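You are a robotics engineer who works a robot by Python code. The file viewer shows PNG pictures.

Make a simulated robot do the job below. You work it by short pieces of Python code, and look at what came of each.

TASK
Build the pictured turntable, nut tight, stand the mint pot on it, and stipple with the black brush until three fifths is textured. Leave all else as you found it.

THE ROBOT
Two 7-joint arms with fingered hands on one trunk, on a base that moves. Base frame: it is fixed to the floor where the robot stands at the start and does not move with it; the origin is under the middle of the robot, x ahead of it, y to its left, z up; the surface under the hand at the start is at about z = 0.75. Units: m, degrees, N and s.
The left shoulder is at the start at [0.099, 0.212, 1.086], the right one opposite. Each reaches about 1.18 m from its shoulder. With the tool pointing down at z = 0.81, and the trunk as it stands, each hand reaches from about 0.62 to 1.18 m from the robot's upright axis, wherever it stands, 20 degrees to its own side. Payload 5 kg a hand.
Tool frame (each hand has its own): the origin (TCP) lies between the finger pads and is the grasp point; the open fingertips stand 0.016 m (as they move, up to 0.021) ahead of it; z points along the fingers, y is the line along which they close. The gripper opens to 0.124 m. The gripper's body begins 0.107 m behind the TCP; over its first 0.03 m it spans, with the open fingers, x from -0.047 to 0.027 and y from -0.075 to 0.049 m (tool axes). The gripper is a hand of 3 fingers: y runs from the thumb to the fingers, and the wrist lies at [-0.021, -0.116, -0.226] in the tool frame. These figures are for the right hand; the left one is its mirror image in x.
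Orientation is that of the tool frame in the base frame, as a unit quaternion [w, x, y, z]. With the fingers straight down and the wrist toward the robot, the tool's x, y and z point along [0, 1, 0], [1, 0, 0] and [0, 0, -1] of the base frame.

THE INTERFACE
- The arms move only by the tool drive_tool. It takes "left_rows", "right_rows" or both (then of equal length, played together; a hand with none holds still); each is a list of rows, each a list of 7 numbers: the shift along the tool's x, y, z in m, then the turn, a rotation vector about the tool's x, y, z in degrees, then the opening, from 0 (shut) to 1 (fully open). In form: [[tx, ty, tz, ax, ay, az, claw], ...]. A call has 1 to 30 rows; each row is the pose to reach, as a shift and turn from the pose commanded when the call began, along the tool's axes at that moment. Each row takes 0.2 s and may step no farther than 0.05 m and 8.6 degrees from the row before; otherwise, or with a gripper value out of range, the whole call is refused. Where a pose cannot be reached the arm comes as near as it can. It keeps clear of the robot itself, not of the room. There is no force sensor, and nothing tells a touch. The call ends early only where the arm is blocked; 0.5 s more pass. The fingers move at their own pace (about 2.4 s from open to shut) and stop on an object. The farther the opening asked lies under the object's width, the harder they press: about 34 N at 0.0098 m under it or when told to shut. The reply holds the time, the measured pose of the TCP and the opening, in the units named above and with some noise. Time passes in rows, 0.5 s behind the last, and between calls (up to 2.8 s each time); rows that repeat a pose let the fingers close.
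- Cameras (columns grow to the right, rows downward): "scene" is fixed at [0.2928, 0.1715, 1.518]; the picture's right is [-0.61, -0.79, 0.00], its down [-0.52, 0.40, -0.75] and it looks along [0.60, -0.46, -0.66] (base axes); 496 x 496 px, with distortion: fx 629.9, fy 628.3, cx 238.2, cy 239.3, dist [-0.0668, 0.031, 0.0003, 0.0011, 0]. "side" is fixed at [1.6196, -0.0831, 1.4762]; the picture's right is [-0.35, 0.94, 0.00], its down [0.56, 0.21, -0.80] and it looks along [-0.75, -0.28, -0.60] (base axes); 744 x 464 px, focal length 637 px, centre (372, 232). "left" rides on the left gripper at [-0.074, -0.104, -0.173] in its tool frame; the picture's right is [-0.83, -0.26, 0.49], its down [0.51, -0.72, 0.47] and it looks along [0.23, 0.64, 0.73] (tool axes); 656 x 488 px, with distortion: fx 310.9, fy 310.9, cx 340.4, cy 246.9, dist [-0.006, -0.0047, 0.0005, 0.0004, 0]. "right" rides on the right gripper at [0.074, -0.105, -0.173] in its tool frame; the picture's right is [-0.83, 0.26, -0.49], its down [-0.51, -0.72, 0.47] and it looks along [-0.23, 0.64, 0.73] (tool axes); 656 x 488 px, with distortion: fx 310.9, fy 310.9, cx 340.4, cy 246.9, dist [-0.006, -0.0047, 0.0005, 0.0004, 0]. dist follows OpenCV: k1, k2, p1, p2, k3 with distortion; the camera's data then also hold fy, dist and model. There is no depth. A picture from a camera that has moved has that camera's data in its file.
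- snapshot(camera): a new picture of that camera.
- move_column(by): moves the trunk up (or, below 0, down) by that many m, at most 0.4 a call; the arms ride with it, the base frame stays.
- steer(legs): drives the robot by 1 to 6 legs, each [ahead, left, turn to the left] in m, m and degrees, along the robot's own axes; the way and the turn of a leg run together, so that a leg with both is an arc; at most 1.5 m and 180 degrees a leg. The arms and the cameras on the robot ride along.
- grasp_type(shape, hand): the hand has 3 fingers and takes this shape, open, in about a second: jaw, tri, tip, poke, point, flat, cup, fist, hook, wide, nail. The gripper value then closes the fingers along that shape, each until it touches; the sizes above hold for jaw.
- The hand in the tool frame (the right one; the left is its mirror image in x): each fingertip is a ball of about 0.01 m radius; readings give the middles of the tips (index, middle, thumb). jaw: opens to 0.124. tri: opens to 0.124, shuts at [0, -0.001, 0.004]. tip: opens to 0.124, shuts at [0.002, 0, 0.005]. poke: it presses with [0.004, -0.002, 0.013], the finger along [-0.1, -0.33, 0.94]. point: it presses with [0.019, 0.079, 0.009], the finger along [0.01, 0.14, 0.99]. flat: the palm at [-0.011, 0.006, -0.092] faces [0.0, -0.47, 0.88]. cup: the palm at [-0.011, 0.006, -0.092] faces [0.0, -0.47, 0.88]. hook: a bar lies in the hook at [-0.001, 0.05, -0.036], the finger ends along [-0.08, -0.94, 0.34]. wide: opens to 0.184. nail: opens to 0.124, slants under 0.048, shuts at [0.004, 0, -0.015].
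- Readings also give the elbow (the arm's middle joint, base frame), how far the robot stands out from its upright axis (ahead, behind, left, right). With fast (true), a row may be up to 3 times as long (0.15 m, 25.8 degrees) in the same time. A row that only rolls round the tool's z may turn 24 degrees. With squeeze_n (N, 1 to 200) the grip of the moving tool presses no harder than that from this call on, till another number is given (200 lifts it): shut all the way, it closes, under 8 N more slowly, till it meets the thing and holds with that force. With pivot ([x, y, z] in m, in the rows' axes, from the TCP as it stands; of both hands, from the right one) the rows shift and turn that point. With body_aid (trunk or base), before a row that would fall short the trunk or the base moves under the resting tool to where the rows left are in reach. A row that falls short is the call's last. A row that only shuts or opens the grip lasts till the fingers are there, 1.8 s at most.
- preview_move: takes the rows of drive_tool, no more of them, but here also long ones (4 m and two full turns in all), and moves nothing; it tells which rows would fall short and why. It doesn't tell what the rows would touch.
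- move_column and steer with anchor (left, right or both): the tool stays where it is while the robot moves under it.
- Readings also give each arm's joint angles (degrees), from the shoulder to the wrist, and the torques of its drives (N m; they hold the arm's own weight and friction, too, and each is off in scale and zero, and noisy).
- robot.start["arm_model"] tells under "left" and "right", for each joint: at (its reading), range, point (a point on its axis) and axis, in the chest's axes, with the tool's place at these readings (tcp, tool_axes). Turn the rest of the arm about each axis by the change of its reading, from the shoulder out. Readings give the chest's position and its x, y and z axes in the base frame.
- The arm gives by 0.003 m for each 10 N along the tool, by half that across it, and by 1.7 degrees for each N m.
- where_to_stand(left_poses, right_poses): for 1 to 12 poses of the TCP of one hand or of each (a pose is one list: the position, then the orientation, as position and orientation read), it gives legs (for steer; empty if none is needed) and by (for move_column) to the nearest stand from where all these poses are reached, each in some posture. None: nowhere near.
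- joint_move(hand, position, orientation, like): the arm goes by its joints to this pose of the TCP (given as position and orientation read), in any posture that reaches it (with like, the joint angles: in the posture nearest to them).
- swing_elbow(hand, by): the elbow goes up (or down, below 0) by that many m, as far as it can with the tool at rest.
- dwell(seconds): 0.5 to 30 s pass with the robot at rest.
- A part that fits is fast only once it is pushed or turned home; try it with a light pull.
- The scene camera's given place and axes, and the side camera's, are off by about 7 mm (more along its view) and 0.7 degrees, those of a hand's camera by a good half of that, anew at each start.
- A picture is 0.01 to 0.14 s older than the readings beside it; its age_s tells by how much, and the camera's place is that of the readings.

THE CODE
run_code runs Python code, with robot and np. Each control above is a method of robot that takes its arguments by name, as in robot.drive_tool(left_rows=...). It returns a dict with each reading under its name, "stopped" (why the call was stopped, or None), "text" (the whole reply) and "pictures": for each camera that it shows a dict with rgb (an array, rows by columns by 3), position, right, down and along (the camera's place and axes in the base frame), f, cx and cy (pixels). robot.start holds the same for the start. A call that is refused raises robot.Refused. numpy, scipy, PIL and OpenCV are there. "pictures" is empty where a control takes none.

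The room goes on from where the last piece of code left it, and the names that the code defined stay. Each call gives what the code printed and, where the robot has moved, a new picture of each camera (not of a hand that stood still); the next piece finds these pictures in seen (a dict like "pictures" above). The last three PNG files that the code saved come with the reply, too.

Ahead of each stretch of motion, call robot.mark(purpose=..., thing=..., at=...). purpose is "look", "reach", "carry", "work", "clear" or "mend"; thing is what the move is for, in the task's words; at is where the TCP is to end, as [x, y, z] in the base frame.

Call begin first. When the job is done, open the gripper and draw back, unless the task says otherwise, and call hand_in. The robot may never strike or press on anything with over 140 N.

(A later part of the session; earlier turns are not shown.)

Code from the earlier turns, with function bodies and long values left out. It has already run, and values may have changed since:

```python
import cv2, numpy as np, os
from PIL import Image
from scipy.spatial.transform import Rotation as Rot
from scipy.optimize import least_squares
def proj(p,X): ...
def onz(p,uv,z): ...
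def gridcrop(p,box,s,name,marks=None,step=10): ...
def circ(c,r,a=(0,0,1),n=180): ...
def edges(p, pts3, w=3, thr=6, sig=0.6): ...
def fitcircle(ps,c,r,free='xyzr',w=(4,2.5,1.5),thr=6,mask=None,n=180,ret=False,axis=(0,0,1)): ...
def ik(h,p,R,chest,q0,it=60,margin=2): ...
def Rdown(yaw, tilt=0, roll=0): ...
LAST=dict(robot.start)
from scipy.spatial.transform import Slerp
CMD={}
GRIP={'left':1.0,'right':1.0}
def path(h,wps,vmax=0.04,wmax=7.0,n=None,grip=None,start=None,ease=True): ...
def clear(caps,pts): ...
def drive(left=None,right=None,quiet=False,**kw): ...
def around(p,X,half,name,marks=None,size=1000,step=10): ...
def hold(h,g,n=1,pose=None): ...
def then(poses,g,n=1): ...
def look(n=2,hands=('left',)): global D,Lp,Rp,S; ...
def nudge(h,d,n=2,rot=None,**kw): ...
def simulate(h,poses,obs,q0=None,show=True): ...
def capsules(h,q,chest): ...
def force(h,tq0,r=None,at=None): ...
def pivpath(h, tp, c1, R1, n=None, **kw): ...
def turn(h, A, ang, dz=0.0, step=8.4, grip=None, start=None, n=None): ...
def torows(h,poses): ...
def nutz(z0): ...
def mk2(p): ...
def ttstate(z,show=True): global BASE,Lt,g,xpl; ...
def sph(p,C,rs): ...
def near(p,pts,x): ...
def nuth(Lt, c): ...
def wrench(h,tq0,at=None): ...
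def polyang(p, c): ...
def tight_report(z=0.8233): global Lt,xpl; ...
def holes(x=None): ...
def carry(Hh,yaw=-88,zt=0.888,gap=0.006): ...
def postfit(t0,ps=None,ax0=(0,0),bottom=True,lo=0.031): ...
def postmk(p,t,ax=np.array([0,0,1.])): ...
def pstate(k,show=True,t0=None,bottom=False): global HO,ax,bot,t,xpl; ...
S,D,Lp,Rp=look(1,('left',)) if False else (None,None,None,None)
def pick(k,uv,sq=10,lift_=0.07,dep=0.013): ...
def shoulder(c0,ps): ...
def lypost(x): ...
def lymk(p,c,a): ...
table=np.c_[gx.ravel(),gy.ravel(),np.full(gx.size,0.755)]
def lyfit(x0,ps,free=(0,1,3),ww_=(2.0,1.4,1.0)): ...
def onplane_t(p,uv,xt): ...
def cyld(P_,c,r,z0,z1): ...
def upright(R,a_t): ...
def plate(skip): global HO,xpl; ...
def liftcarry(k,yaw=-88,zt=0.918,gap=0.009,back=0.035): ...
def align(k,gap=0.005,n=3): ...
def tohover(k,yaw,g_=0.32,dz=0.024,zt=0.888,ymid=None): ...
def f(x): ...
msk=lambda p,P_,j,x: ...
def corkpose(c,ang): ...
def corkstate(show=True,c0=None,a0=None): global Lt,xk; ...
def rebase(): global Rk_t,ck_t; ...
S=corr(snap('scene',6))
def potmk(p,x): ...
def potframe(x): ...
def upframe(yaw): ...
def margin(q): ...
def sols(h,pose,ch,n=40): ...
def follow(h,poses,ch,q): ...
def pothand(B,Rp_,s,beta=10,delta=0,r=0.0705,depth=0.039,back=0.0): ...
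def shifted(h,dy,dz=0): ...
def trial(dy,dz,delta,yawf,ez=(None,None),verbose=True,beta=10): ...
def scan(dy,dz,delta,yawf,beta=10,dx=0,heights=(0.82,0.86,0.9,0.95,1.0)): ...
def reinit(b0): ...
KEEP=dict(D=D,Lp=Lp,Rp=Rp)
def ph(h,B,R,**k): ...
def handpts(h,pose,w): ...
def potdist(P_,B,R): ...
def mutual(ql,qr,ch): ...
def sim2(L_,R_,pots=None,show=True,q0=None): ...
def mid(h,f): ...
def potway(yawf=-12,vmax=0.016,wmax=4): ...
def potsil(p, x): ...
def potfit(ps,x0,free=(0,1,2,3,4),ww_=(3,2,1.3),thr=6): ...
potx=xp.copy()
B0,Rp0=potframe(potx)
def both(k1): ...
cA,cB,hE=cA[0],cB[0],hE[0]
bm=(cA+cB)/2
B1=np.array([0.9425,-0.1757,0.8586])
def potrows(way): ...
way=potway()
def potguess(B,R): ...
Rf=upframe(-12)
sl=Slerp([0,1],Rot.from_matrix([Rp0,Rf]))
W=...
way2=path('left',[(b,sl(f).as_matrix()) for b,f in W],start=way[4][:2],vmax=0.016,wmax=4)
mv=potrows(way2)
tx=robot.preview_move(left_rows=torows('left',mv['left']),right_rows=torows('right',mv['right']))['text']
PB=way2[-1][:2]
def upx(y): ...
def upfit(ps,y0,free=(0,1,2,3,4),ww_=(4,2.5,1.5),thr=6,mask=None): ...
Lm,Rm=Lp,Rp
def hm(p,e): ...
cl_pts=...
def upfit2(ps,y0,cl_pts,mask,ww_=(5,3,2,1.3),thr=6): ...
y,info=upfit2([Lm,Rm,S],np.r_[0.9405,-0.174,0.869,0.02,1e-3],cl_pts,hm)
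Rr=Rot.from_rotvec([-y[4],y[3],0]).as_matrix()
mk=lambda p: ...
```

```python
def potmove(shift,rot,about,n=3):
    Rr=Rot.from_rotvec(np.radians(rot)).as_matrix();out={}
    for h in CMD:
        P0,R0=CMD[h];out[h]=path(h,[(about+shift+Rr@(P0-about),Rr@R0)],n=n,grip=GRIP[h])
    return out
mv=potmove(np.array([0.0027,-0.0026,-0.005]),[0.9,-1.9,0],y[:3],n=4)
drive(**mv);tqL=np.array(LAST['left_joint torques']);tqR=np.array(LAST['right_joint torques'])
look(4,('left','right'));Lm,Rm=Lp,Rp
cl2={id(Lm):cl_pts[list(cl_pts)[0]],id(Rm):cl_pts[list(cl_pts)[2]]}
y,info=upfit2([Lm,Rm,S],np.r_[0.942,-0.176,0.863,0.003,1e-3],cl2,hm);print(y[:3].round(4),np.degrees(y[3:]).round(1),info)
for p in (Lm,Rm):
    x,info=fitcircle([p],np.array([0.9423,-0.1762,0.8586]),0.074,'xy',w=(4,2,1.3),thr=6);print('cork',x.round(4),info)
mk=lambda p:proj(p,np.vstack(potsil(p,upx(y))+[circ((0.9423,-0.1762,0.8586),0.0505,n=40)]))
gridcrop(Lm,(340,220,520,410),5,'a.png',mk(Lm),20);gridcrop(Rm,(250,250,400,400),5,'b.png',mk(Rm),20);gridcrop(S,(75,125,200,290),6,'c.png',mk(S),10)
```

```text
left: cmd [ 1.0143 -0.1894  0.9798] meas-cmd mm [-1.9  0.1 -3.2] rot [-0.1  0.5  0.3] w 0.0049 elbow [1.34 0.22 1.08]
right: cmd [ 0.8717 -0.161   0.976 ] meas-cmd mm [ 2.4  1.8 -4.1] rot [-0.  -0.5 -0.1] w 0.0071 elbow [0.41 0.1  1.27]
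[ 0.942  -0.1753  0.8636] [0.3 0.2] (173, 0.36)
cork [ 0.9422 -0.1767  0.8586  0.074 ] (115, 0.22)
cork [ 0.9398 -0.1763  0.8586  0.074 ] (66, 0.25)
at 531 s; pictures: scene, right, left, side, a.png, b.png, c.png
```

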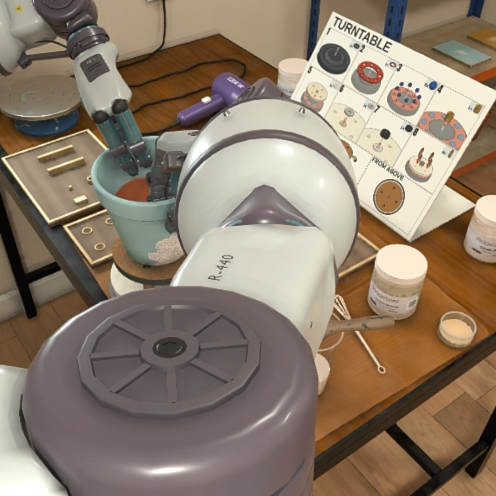

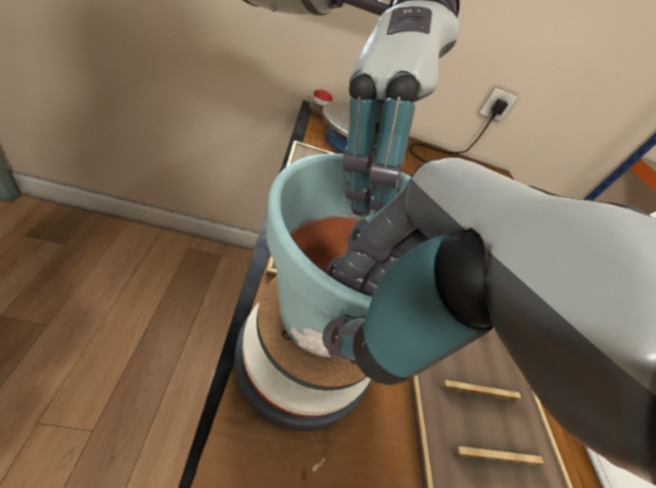

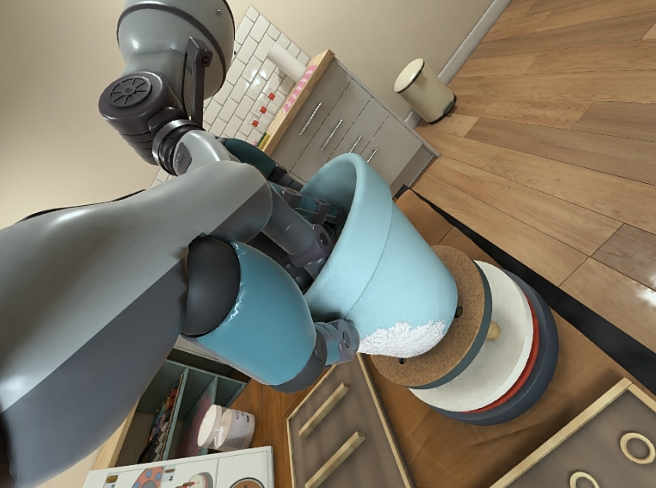

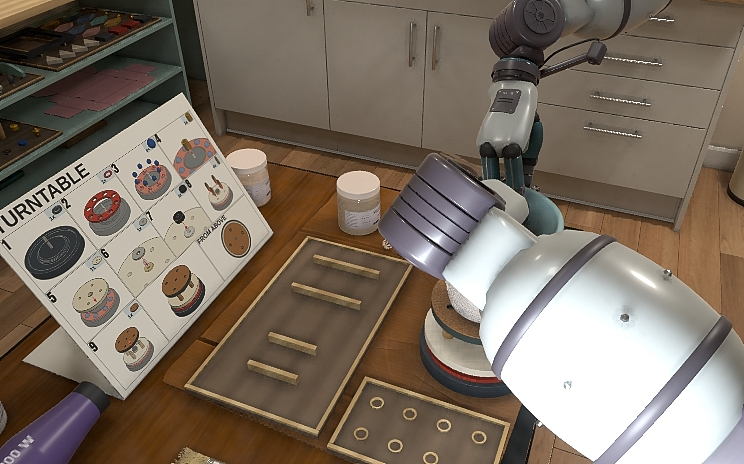

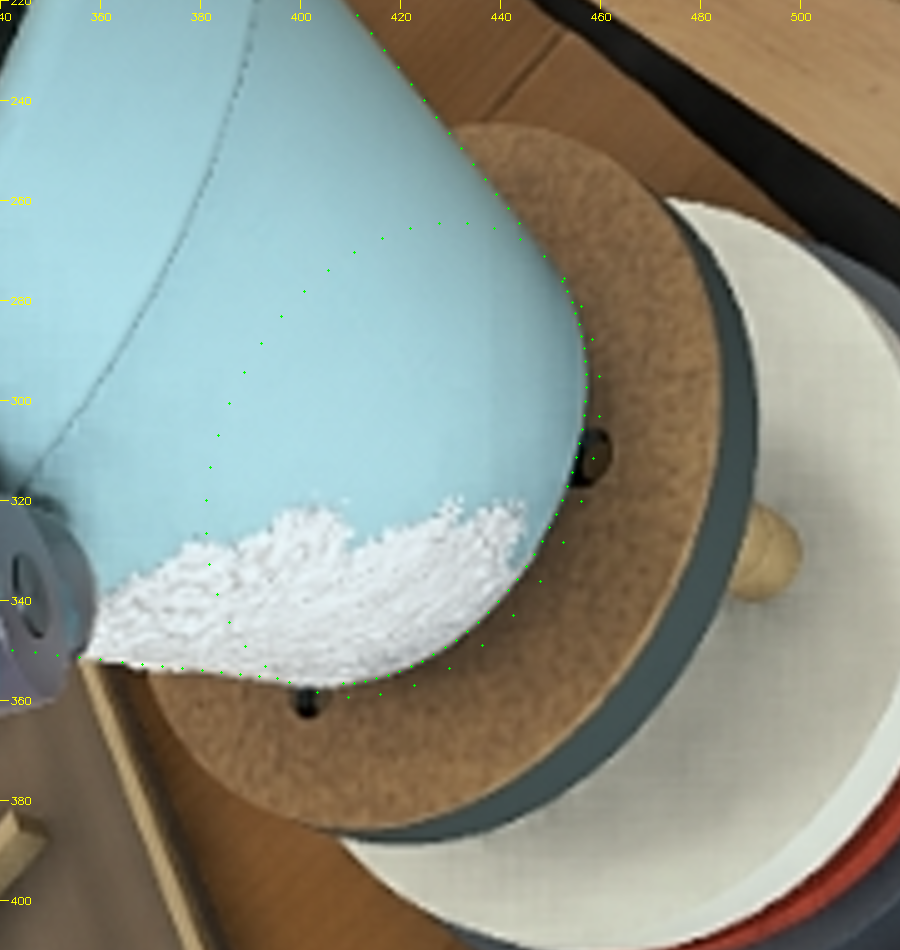

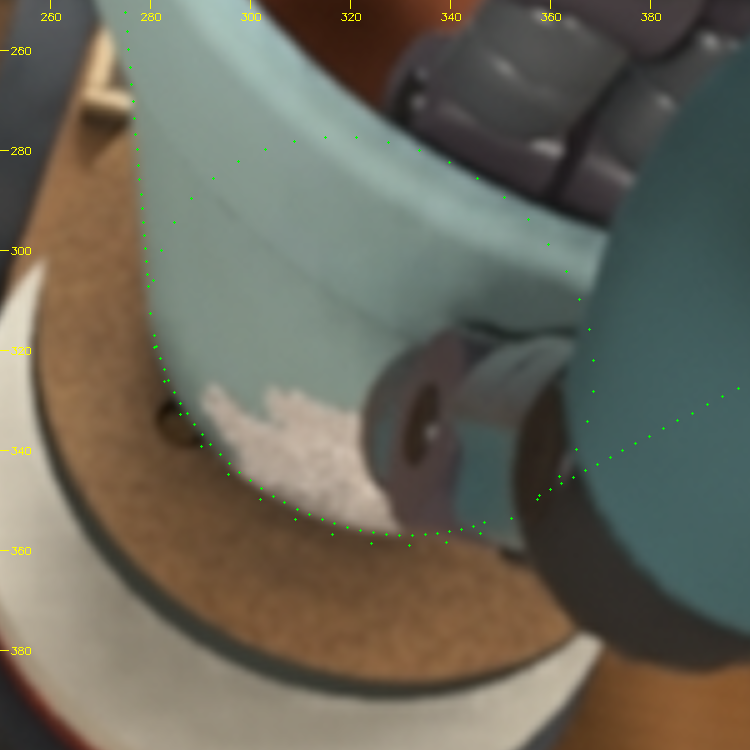

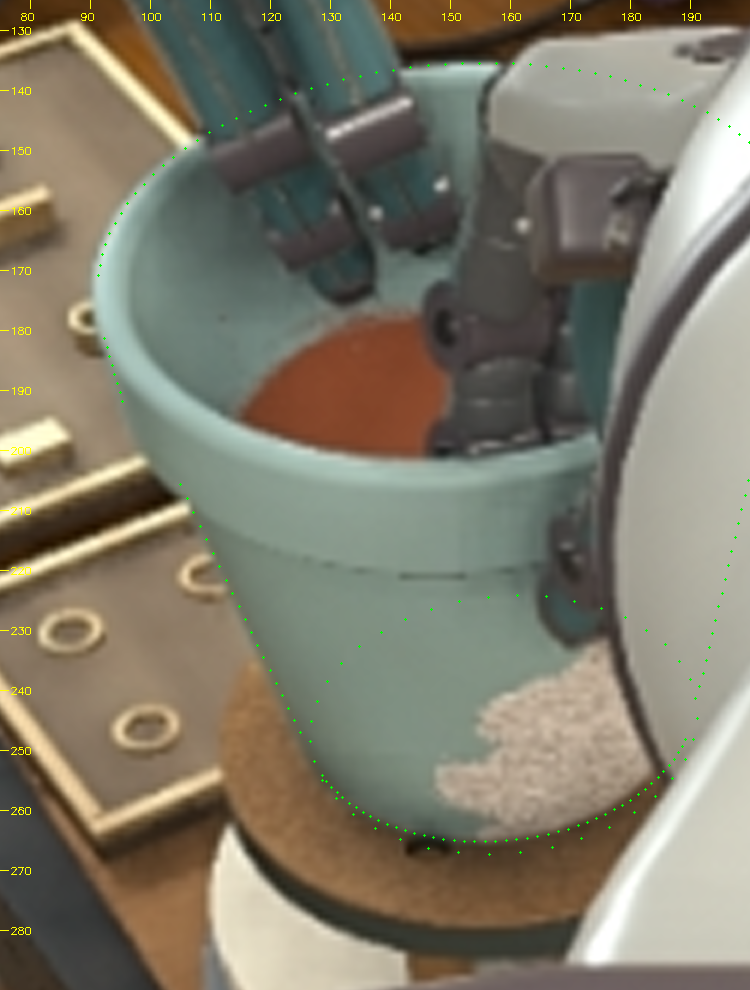

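```python
mv=potmove(np.array([-0.0003,-0.0008,-0.0085]),[0,0,0],y[:3],n=4)
drive(**mv);print('F',force('left',tqL).round(1),force('right',tqR).round(1))
```

```text
left: cmd [ 1.014  -0.1902  0.9713] meas-cmd mm [-2.9  1.   1.7] rot [-0.1  0.6  0.3] w 0.0048 elbow [1.34 0.22 1.08]
right: cmd [ 0.8714 -0.1618  0.9675] meas-cmd mm [0.8 0.3 2.8] rot [-0.3 -0.7 -0. ] w 0.0072 elbow [0.41 0.1  1.27]
F [-0.6  1.  -7.7] [-1.2  0.3 -7.5]
at 532 s; pictures: scene, left, side
```

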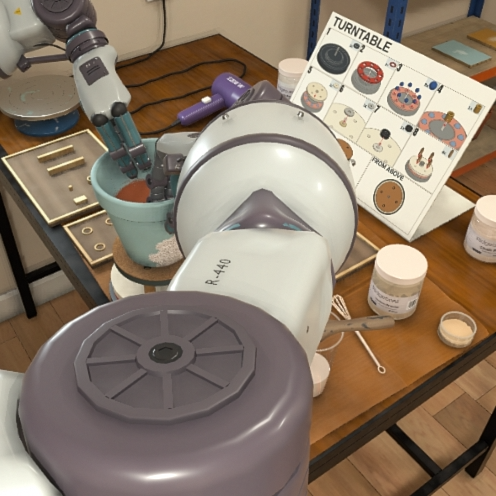

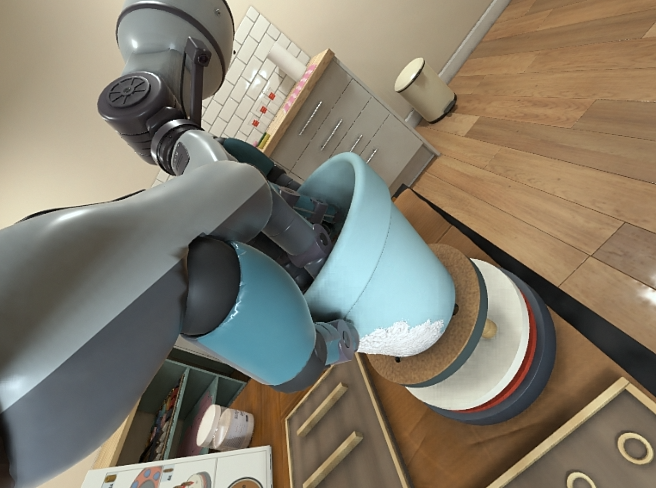

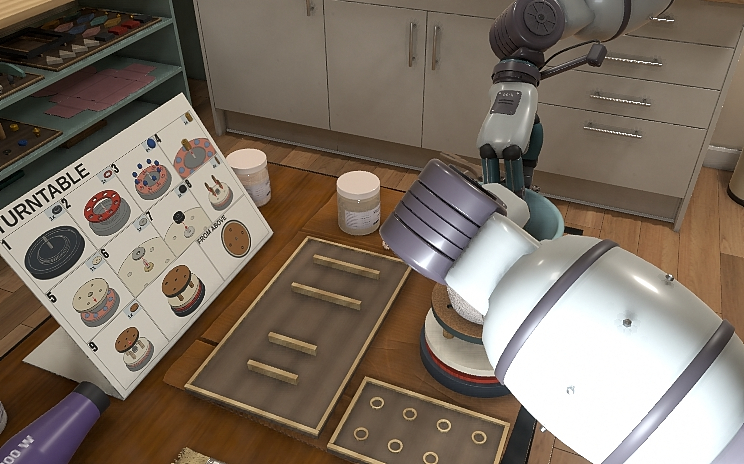

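```python
gridcrop(KEEP['S'],(232,290,402,405),6,'a.png',None,10)
gridcrop(KEEP['D2'],(430,140,550,250),8,'b.png',None,10)
gridcrop(KEEP['Rp'],(175,260,345,370),6,'c.png',None,10)
```

```text
at 532 s; pictures: a.png, b.png, c.png
```

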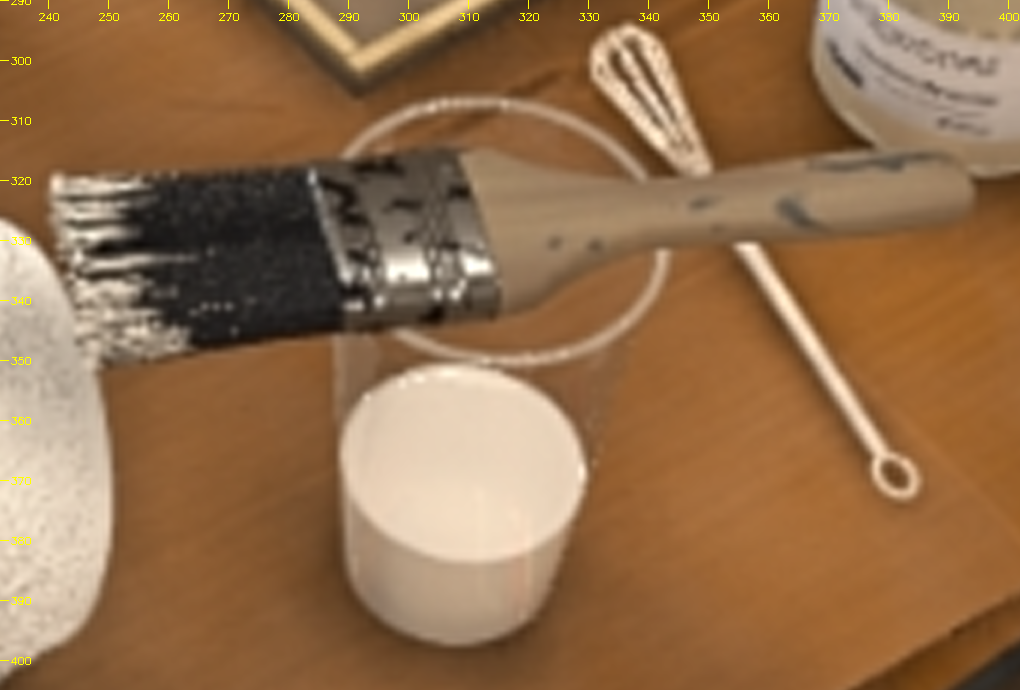

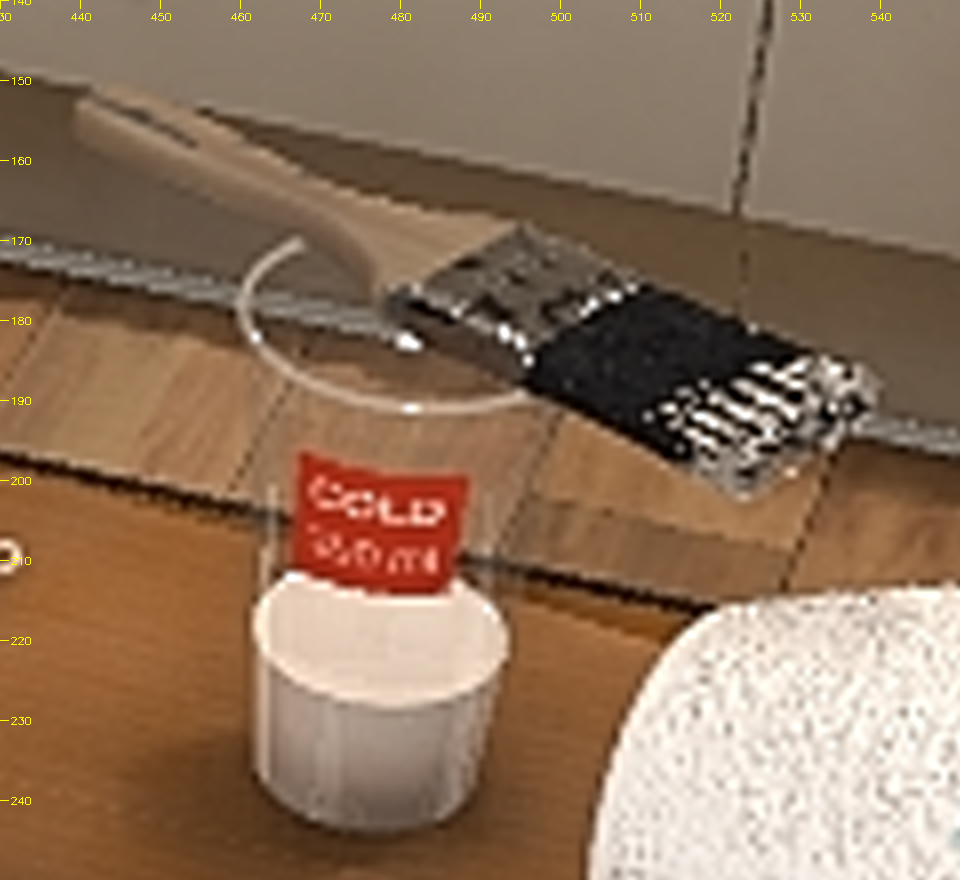

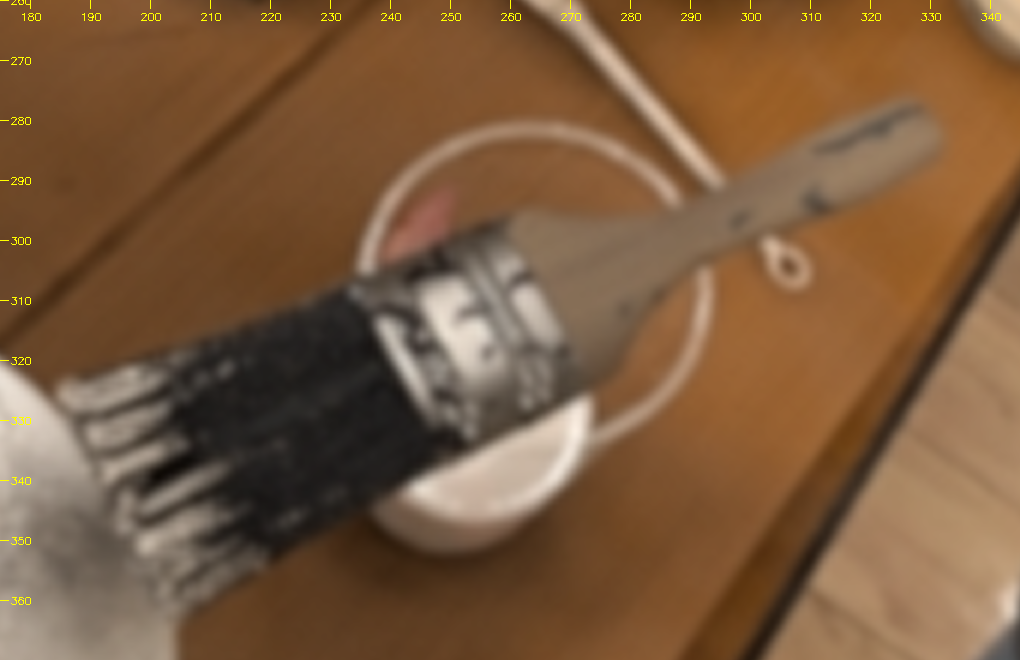

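```python
Sk,Dk,Rk_=KEEP['S'],KEEP['D2'],KEEP['Rp']
def ringfit(obs_,x0):
    def f(x):
        C=circ(x[:3],x[3],n=1440);return np.concatenate([[np.linalg.norm(proj(p,C)-np.array(u),axis=1).min() for u in us] for p,us in obs_])
    def g(x): return np.concatenate([[np.hypot(*(onz(p,np.array(u,float),x[2])[:2]-x[:2]))-x[3] for u in us] for p,us in obs_])
    s=least_squares(g,x0,x_scale=1e-3);return s.x,np.abs(s.fun).max().round(4)
rim,e=ringfit([(Sk,[(290,315.5),(300,308.8),(312,307),(325,309.8),(337,318.5),(342.4,333),(337,343.5),(326,349),(316,350),(300,346)]),(Dk,[(467,170.5),(460.4,178),(465,186),(481,191),(495,189.3)])],[0.65,-0.25,0.873,0.037]);print('rim',rim.round(4),e)
pas,e=ringfit([(Sk,[(288.7,366),(295,354.5),(308,350.6),(322,355.5),(329.3,368.5),(323,380),(311,383.4),(297,379.5)]),(Dk,[(461.8,218.5),(466,225.3),(478,228.3),(489,226),(493.6,220)])],[0.65,-0.25,0.80,0.028]);print('paste',pas.round(4),e)
bot_,e=ringfit([(Sk,[(291.5,385),(298,394),(308,397.2),(318,394.5),(323.5,387)]),(Dk,[(463,238),(468,242),(476,243.6),(484,242),(489,238)])],[0.65,-0.25,0.755,0.025]);print('foot',bot_.round(4),e)
# brush model: s from the bristle tips toward the handle's end; half width, half thickness
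PROF=np.array([(0.0,0.0265,0.008),(0.056,0.0225,0.0065),(0.056,0.023,0.007),(0.090,0.023,0.007),(0.096,0.021,0.006),(0.108,0.012,0.0055),(0.122,0.0072,0.005),(0.14,0.0072,0.005),(0.165,0.009,0.005),(0.19,0.0095,0.005),(0.2,0.008,0.0045),(0.204,0.004,0.003)])
def brushR(yaw,pitch,roll=0): return Rot.from_euler('ZYX',[yaw,-pitch,roll],degrees=True).as_matrix()  # columns: toward the tip, width, thickness
def brushmk(p,T,R,n=14):
    th=np.linspace(0,2*np.pi,n,endpoint=False);sq=lambda c:np.sign(c)*np.abs(c)**0.6
    return proj(p,np.vstack([T+np.c_[np.full(n,-s),w*sq(np.cos(th)),t*sq(np.sin(th))]@R.T for s,w,t in PROF]))
BT=bm.copy();d=(bm-hE)/np.linalg.norm(bm-hE);BR=brushR(np.degrees(np.arctan2(d[1],d[0])),np.degrees(np.arcsin(d[2])));print(BT,d,np.linalg.norm(bm-hE))
m_=lambda p:np.vstack([brushmk(p,BT,BR),proj(p,circ(rim[:3],rim[3],n=30)),proj(p,circ(pas[:3],pas[3],n=30))])
gridcrop(Sk,(232,290,402,405),6,'a.png',m_(Sk),10);gridcrop(Dk,(430,140,550,250),8,'b.png',m_(Dk),10);gridcrop(Rk_,(175,260,345,370),6,'c.png',m_(Rk_),10)
```

```text
rim [ 0.6594 -0.2451  0.8774  0.0375] 0.0012
paste [ 0.6595 -0.2453  0.7919  0.0289] 0.0011
foot [ 0.6588 -0.2457  0.7532  0.0246] 0.0013
[ 0.6972 -0.1557  0.8897] [0.4639 0.8849 0.0412] 0.205114806605988
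at 532 s; pictures: a.png, b.png, c.png
```

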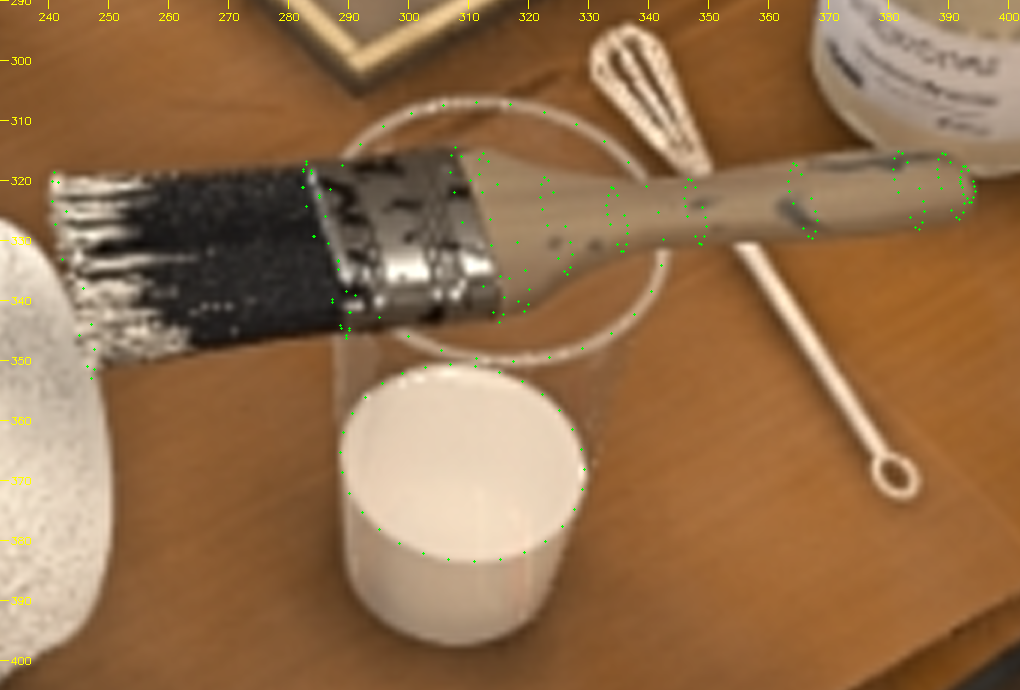

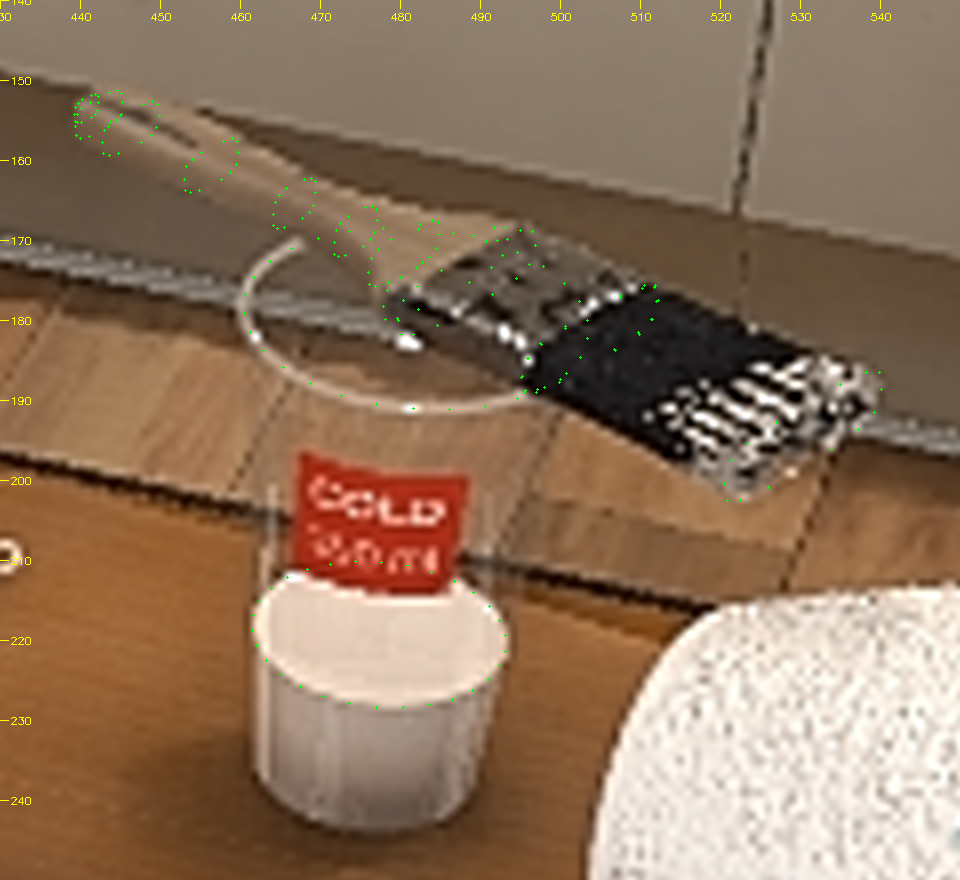

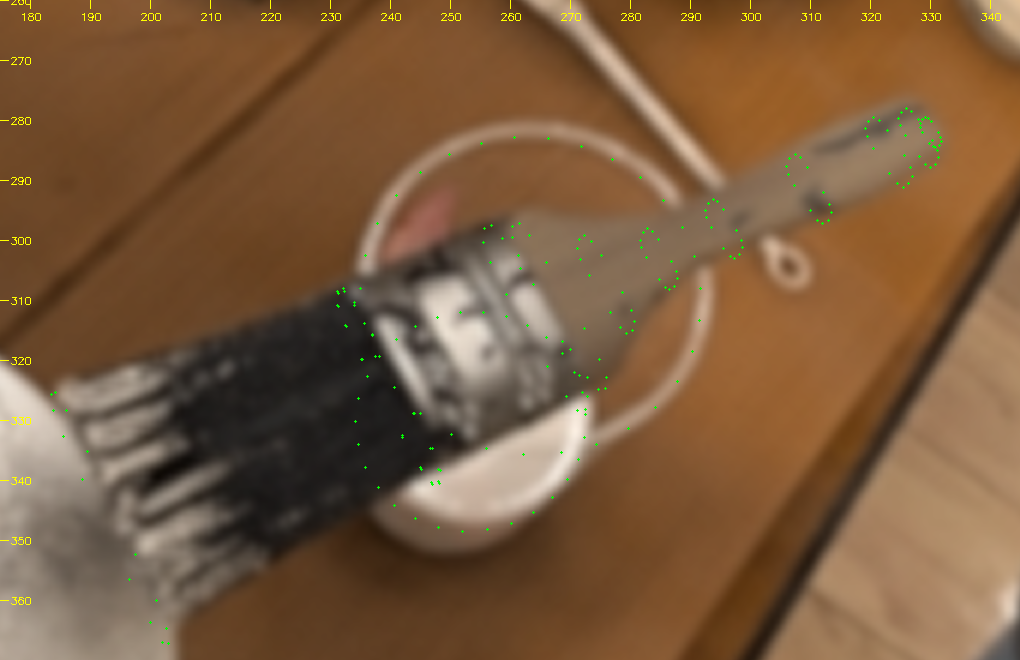

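```python
PS=np.arange(-180,180,0.5);HH=np.arange(0.145,0,-0.0006)
def rad(h): return np.where(h<=0.116,0.0505+(0.0761-0.0505)*h/0.116,0.081+(h-0.116)*0.0021/0.029)
def unwrap(p,B,R,lim=0.2):
    A,H_=np.meshgrid(np.radians(PS),HH);r=rad(H_);L=np.stack([r*np.cos(A),r*np.sin(A),H_],-1).reshape(-1,3);X=B+L@R.T
    sl_=np.where(H_<=0.116,0.215,0.07).ravel();N_=np.c_[np.cos(A).ravel()*np.sqrt(1-sl_**2),np.sin(A).ravel()*np.sqrt(1-sl_**2),-sl_]@R.T
    v=p['position']-X;dist=np.linalg.norm(v,axis=1);c=(v*N_).sum(1)/dist
    uv=proj(p,X).astype(np.float32).reshape(*A.shape,2);im=cv2.remap(np.ascontiguousarray(p['rgb']),uv[...,0],uv[...,1],cv2.INTER_LINEAR)
    Hh,Ww=p['rgb'].shape[:2];ok=(c.reshape(A.shape)>lim)&(uv[...,0]>0)&(uv[...,0]<Ww-1)&(uv[...,1]>0)&(uv[...,1]<Hh-1)
    return im*ok[...,None].astype(np.uint8),ok,c.reshape(A.shape)
def label(im):
    im=im.copy()
    for a in range(-180,180,30): i=int((a+180)*2);cv2.line(im,(i,0),(i,6),(255,255,0));cv2.putText(im,str(a),(i+2,14),0,0.35,(255,255,0))
    for h in range(0,145,20): i=int((0.145-h/1000)/0.0006);cv2.line(im,(0,i),(6,i),(255,255,0));cv2.putText(im,str(h),(8,i),0,0.35,(255,255,0))
    return im
U=[unwrap(p,B0,Rp0) for p in (KEEP['S'],KEEP['D2'],KEEP['Rp'])]
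Bup=np.array([0.9418,-0.1760,0.8586]);Rup=upframe(-12)
look(3,('left','right'));U+=[unwrap(Lp,Bup,Rup),unwrap(S,Bup,Rup)]
Image.fromarray(np.vstack([label(u[0]) for u in U])).save('a.png')
```

```text
at 532 s; pictures: a.png
```

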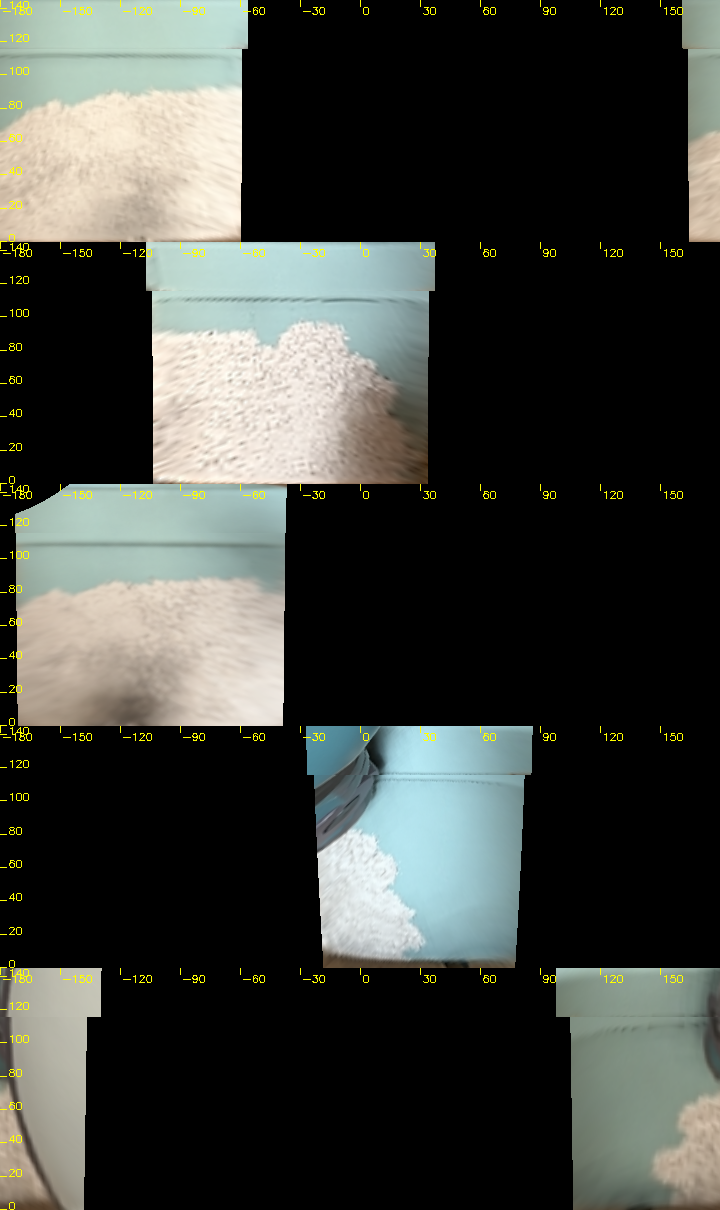

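```python
import inspect
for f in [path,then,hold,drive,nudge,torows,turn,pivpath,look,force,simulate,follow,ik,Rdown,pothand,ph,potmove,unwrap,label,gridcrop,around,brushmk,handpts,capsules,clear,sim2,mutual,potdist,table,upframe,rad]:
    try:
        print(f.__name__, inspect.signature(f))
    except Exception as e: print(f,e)
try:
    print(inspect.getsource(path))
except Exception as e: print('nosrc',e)
print(CMD,GRIP)
```

```text
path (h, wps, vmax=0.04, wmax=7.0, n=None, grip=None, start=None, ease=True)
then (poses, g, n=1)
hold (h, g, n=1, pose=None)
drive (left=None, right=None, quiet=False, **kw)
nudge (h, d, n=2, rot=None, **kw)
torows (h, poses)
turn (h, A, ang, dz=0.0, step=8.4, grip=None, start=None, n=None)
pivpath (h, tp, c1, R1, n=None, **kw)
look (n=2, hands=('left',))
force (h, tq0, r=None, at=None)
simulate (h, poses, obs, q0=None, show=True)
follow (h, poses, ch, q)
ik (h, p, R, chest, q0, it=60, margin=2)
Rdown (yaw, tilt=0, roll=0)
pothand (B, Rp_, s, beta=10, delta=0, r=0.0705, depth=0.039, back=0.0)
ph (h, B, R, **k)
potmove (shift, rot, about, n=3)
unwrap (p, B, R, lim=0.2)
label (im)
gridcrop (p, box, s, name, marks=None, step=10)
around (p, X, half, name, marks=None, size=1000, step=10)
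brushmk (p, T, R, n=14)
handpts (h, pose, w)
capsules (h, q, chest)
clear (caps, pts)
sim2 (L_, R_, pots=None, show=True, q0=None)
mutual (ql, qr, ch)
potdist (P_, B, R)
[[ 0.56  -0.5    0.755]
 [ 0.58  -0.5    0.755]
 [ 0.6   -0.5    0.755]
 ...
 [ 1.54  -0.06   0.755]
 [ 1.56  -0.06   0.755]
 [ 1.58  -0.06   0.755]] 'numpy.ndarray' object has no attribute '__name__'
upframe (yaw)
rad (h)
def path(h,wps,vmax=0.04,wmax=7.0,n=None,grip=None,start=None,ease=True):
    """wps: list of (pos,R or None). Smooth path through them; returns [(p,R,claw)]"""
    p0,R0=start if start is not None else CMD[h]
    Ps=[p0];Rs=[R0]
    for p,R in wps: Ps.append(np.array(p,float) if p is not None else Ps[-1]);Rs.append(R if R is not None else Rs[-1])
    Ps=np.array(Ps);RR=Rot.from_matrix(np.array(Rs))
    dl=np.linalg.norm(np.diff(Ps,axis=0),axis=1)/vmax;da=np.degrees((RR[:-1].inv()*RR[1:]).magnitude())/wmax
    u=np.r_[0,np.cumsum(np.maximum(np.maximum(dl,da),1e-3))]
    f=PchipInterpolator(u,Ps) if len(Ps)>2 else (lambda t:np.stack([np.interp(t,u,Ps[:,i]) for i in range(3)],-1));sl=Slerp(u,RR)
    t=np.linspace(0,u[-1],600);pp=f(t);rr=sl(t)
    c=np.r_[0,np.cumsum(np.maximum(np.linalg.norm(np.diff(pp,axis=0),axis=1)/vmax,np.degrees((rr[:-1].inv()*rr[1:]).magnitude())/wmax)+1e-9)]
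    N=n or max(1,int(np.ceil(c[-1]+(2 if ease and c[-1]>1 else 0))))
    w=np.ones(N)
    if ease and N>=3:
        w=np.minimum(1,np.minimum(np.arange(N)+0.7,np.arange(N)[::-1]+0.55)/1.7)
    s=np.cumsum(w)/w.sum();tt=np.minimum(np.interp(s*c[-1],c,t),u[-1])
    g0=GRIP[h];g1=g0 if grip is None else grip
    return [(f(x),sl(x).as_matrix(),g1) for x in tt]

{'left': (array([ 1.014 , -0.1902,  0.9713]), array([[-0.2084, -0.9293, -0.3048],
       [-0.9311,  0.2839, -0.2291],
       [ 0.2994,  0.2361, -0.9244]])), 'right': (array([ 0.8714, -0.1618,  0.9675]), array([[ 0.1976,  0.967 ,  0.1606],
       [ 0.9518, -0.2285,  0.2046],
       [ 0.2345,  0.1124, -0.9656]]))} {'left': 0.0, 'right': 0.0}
at 532 s; pictures: none, as the robot has not moved
```

```python
from PIL import Image
S,D,Lp,Rp=look(2,('left','right'))
Image.fromarray(S['rgb'].astype(np.uint8)).resize((992,992),Image.LANCZOS).save('s.png')
Image.fromarray(D['rgb'].astype(np.uint8)).resize((1488,928),Image.LANCZOS).save('d.png')
Image.fromarray(np.hstack([Lp['rgb'],Rp['rgb']]).astype(np.uint8)).save('h.png')
```

```text
Traceback (most recent call last):
  File "code250", line 3, in <module>
    S,D,Lp,Rp=look(2,('left','right'))
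    ^^^^^^^^^
TypeError: cannot unpack non-iterable NoneType object
at 532 s; pictures: none, as the robot has not moved
```

```python
Image.fromarray(S['rgb'].astype(np.uint8)).resize((992,992),Image.LANCZOS).save('s.png')
Image.fromarray(D['rgb'].astype(np.uint8)).resize((1488,928),Image.LANCZOS).save('d.png')
Image.fromarray(np.hstack([Lp['rgb'],Rp['rgb']]).astype(np.uint8)).save('h.png')
```

```text
at 532 s; pictures: s.png, d.png, h.png
```

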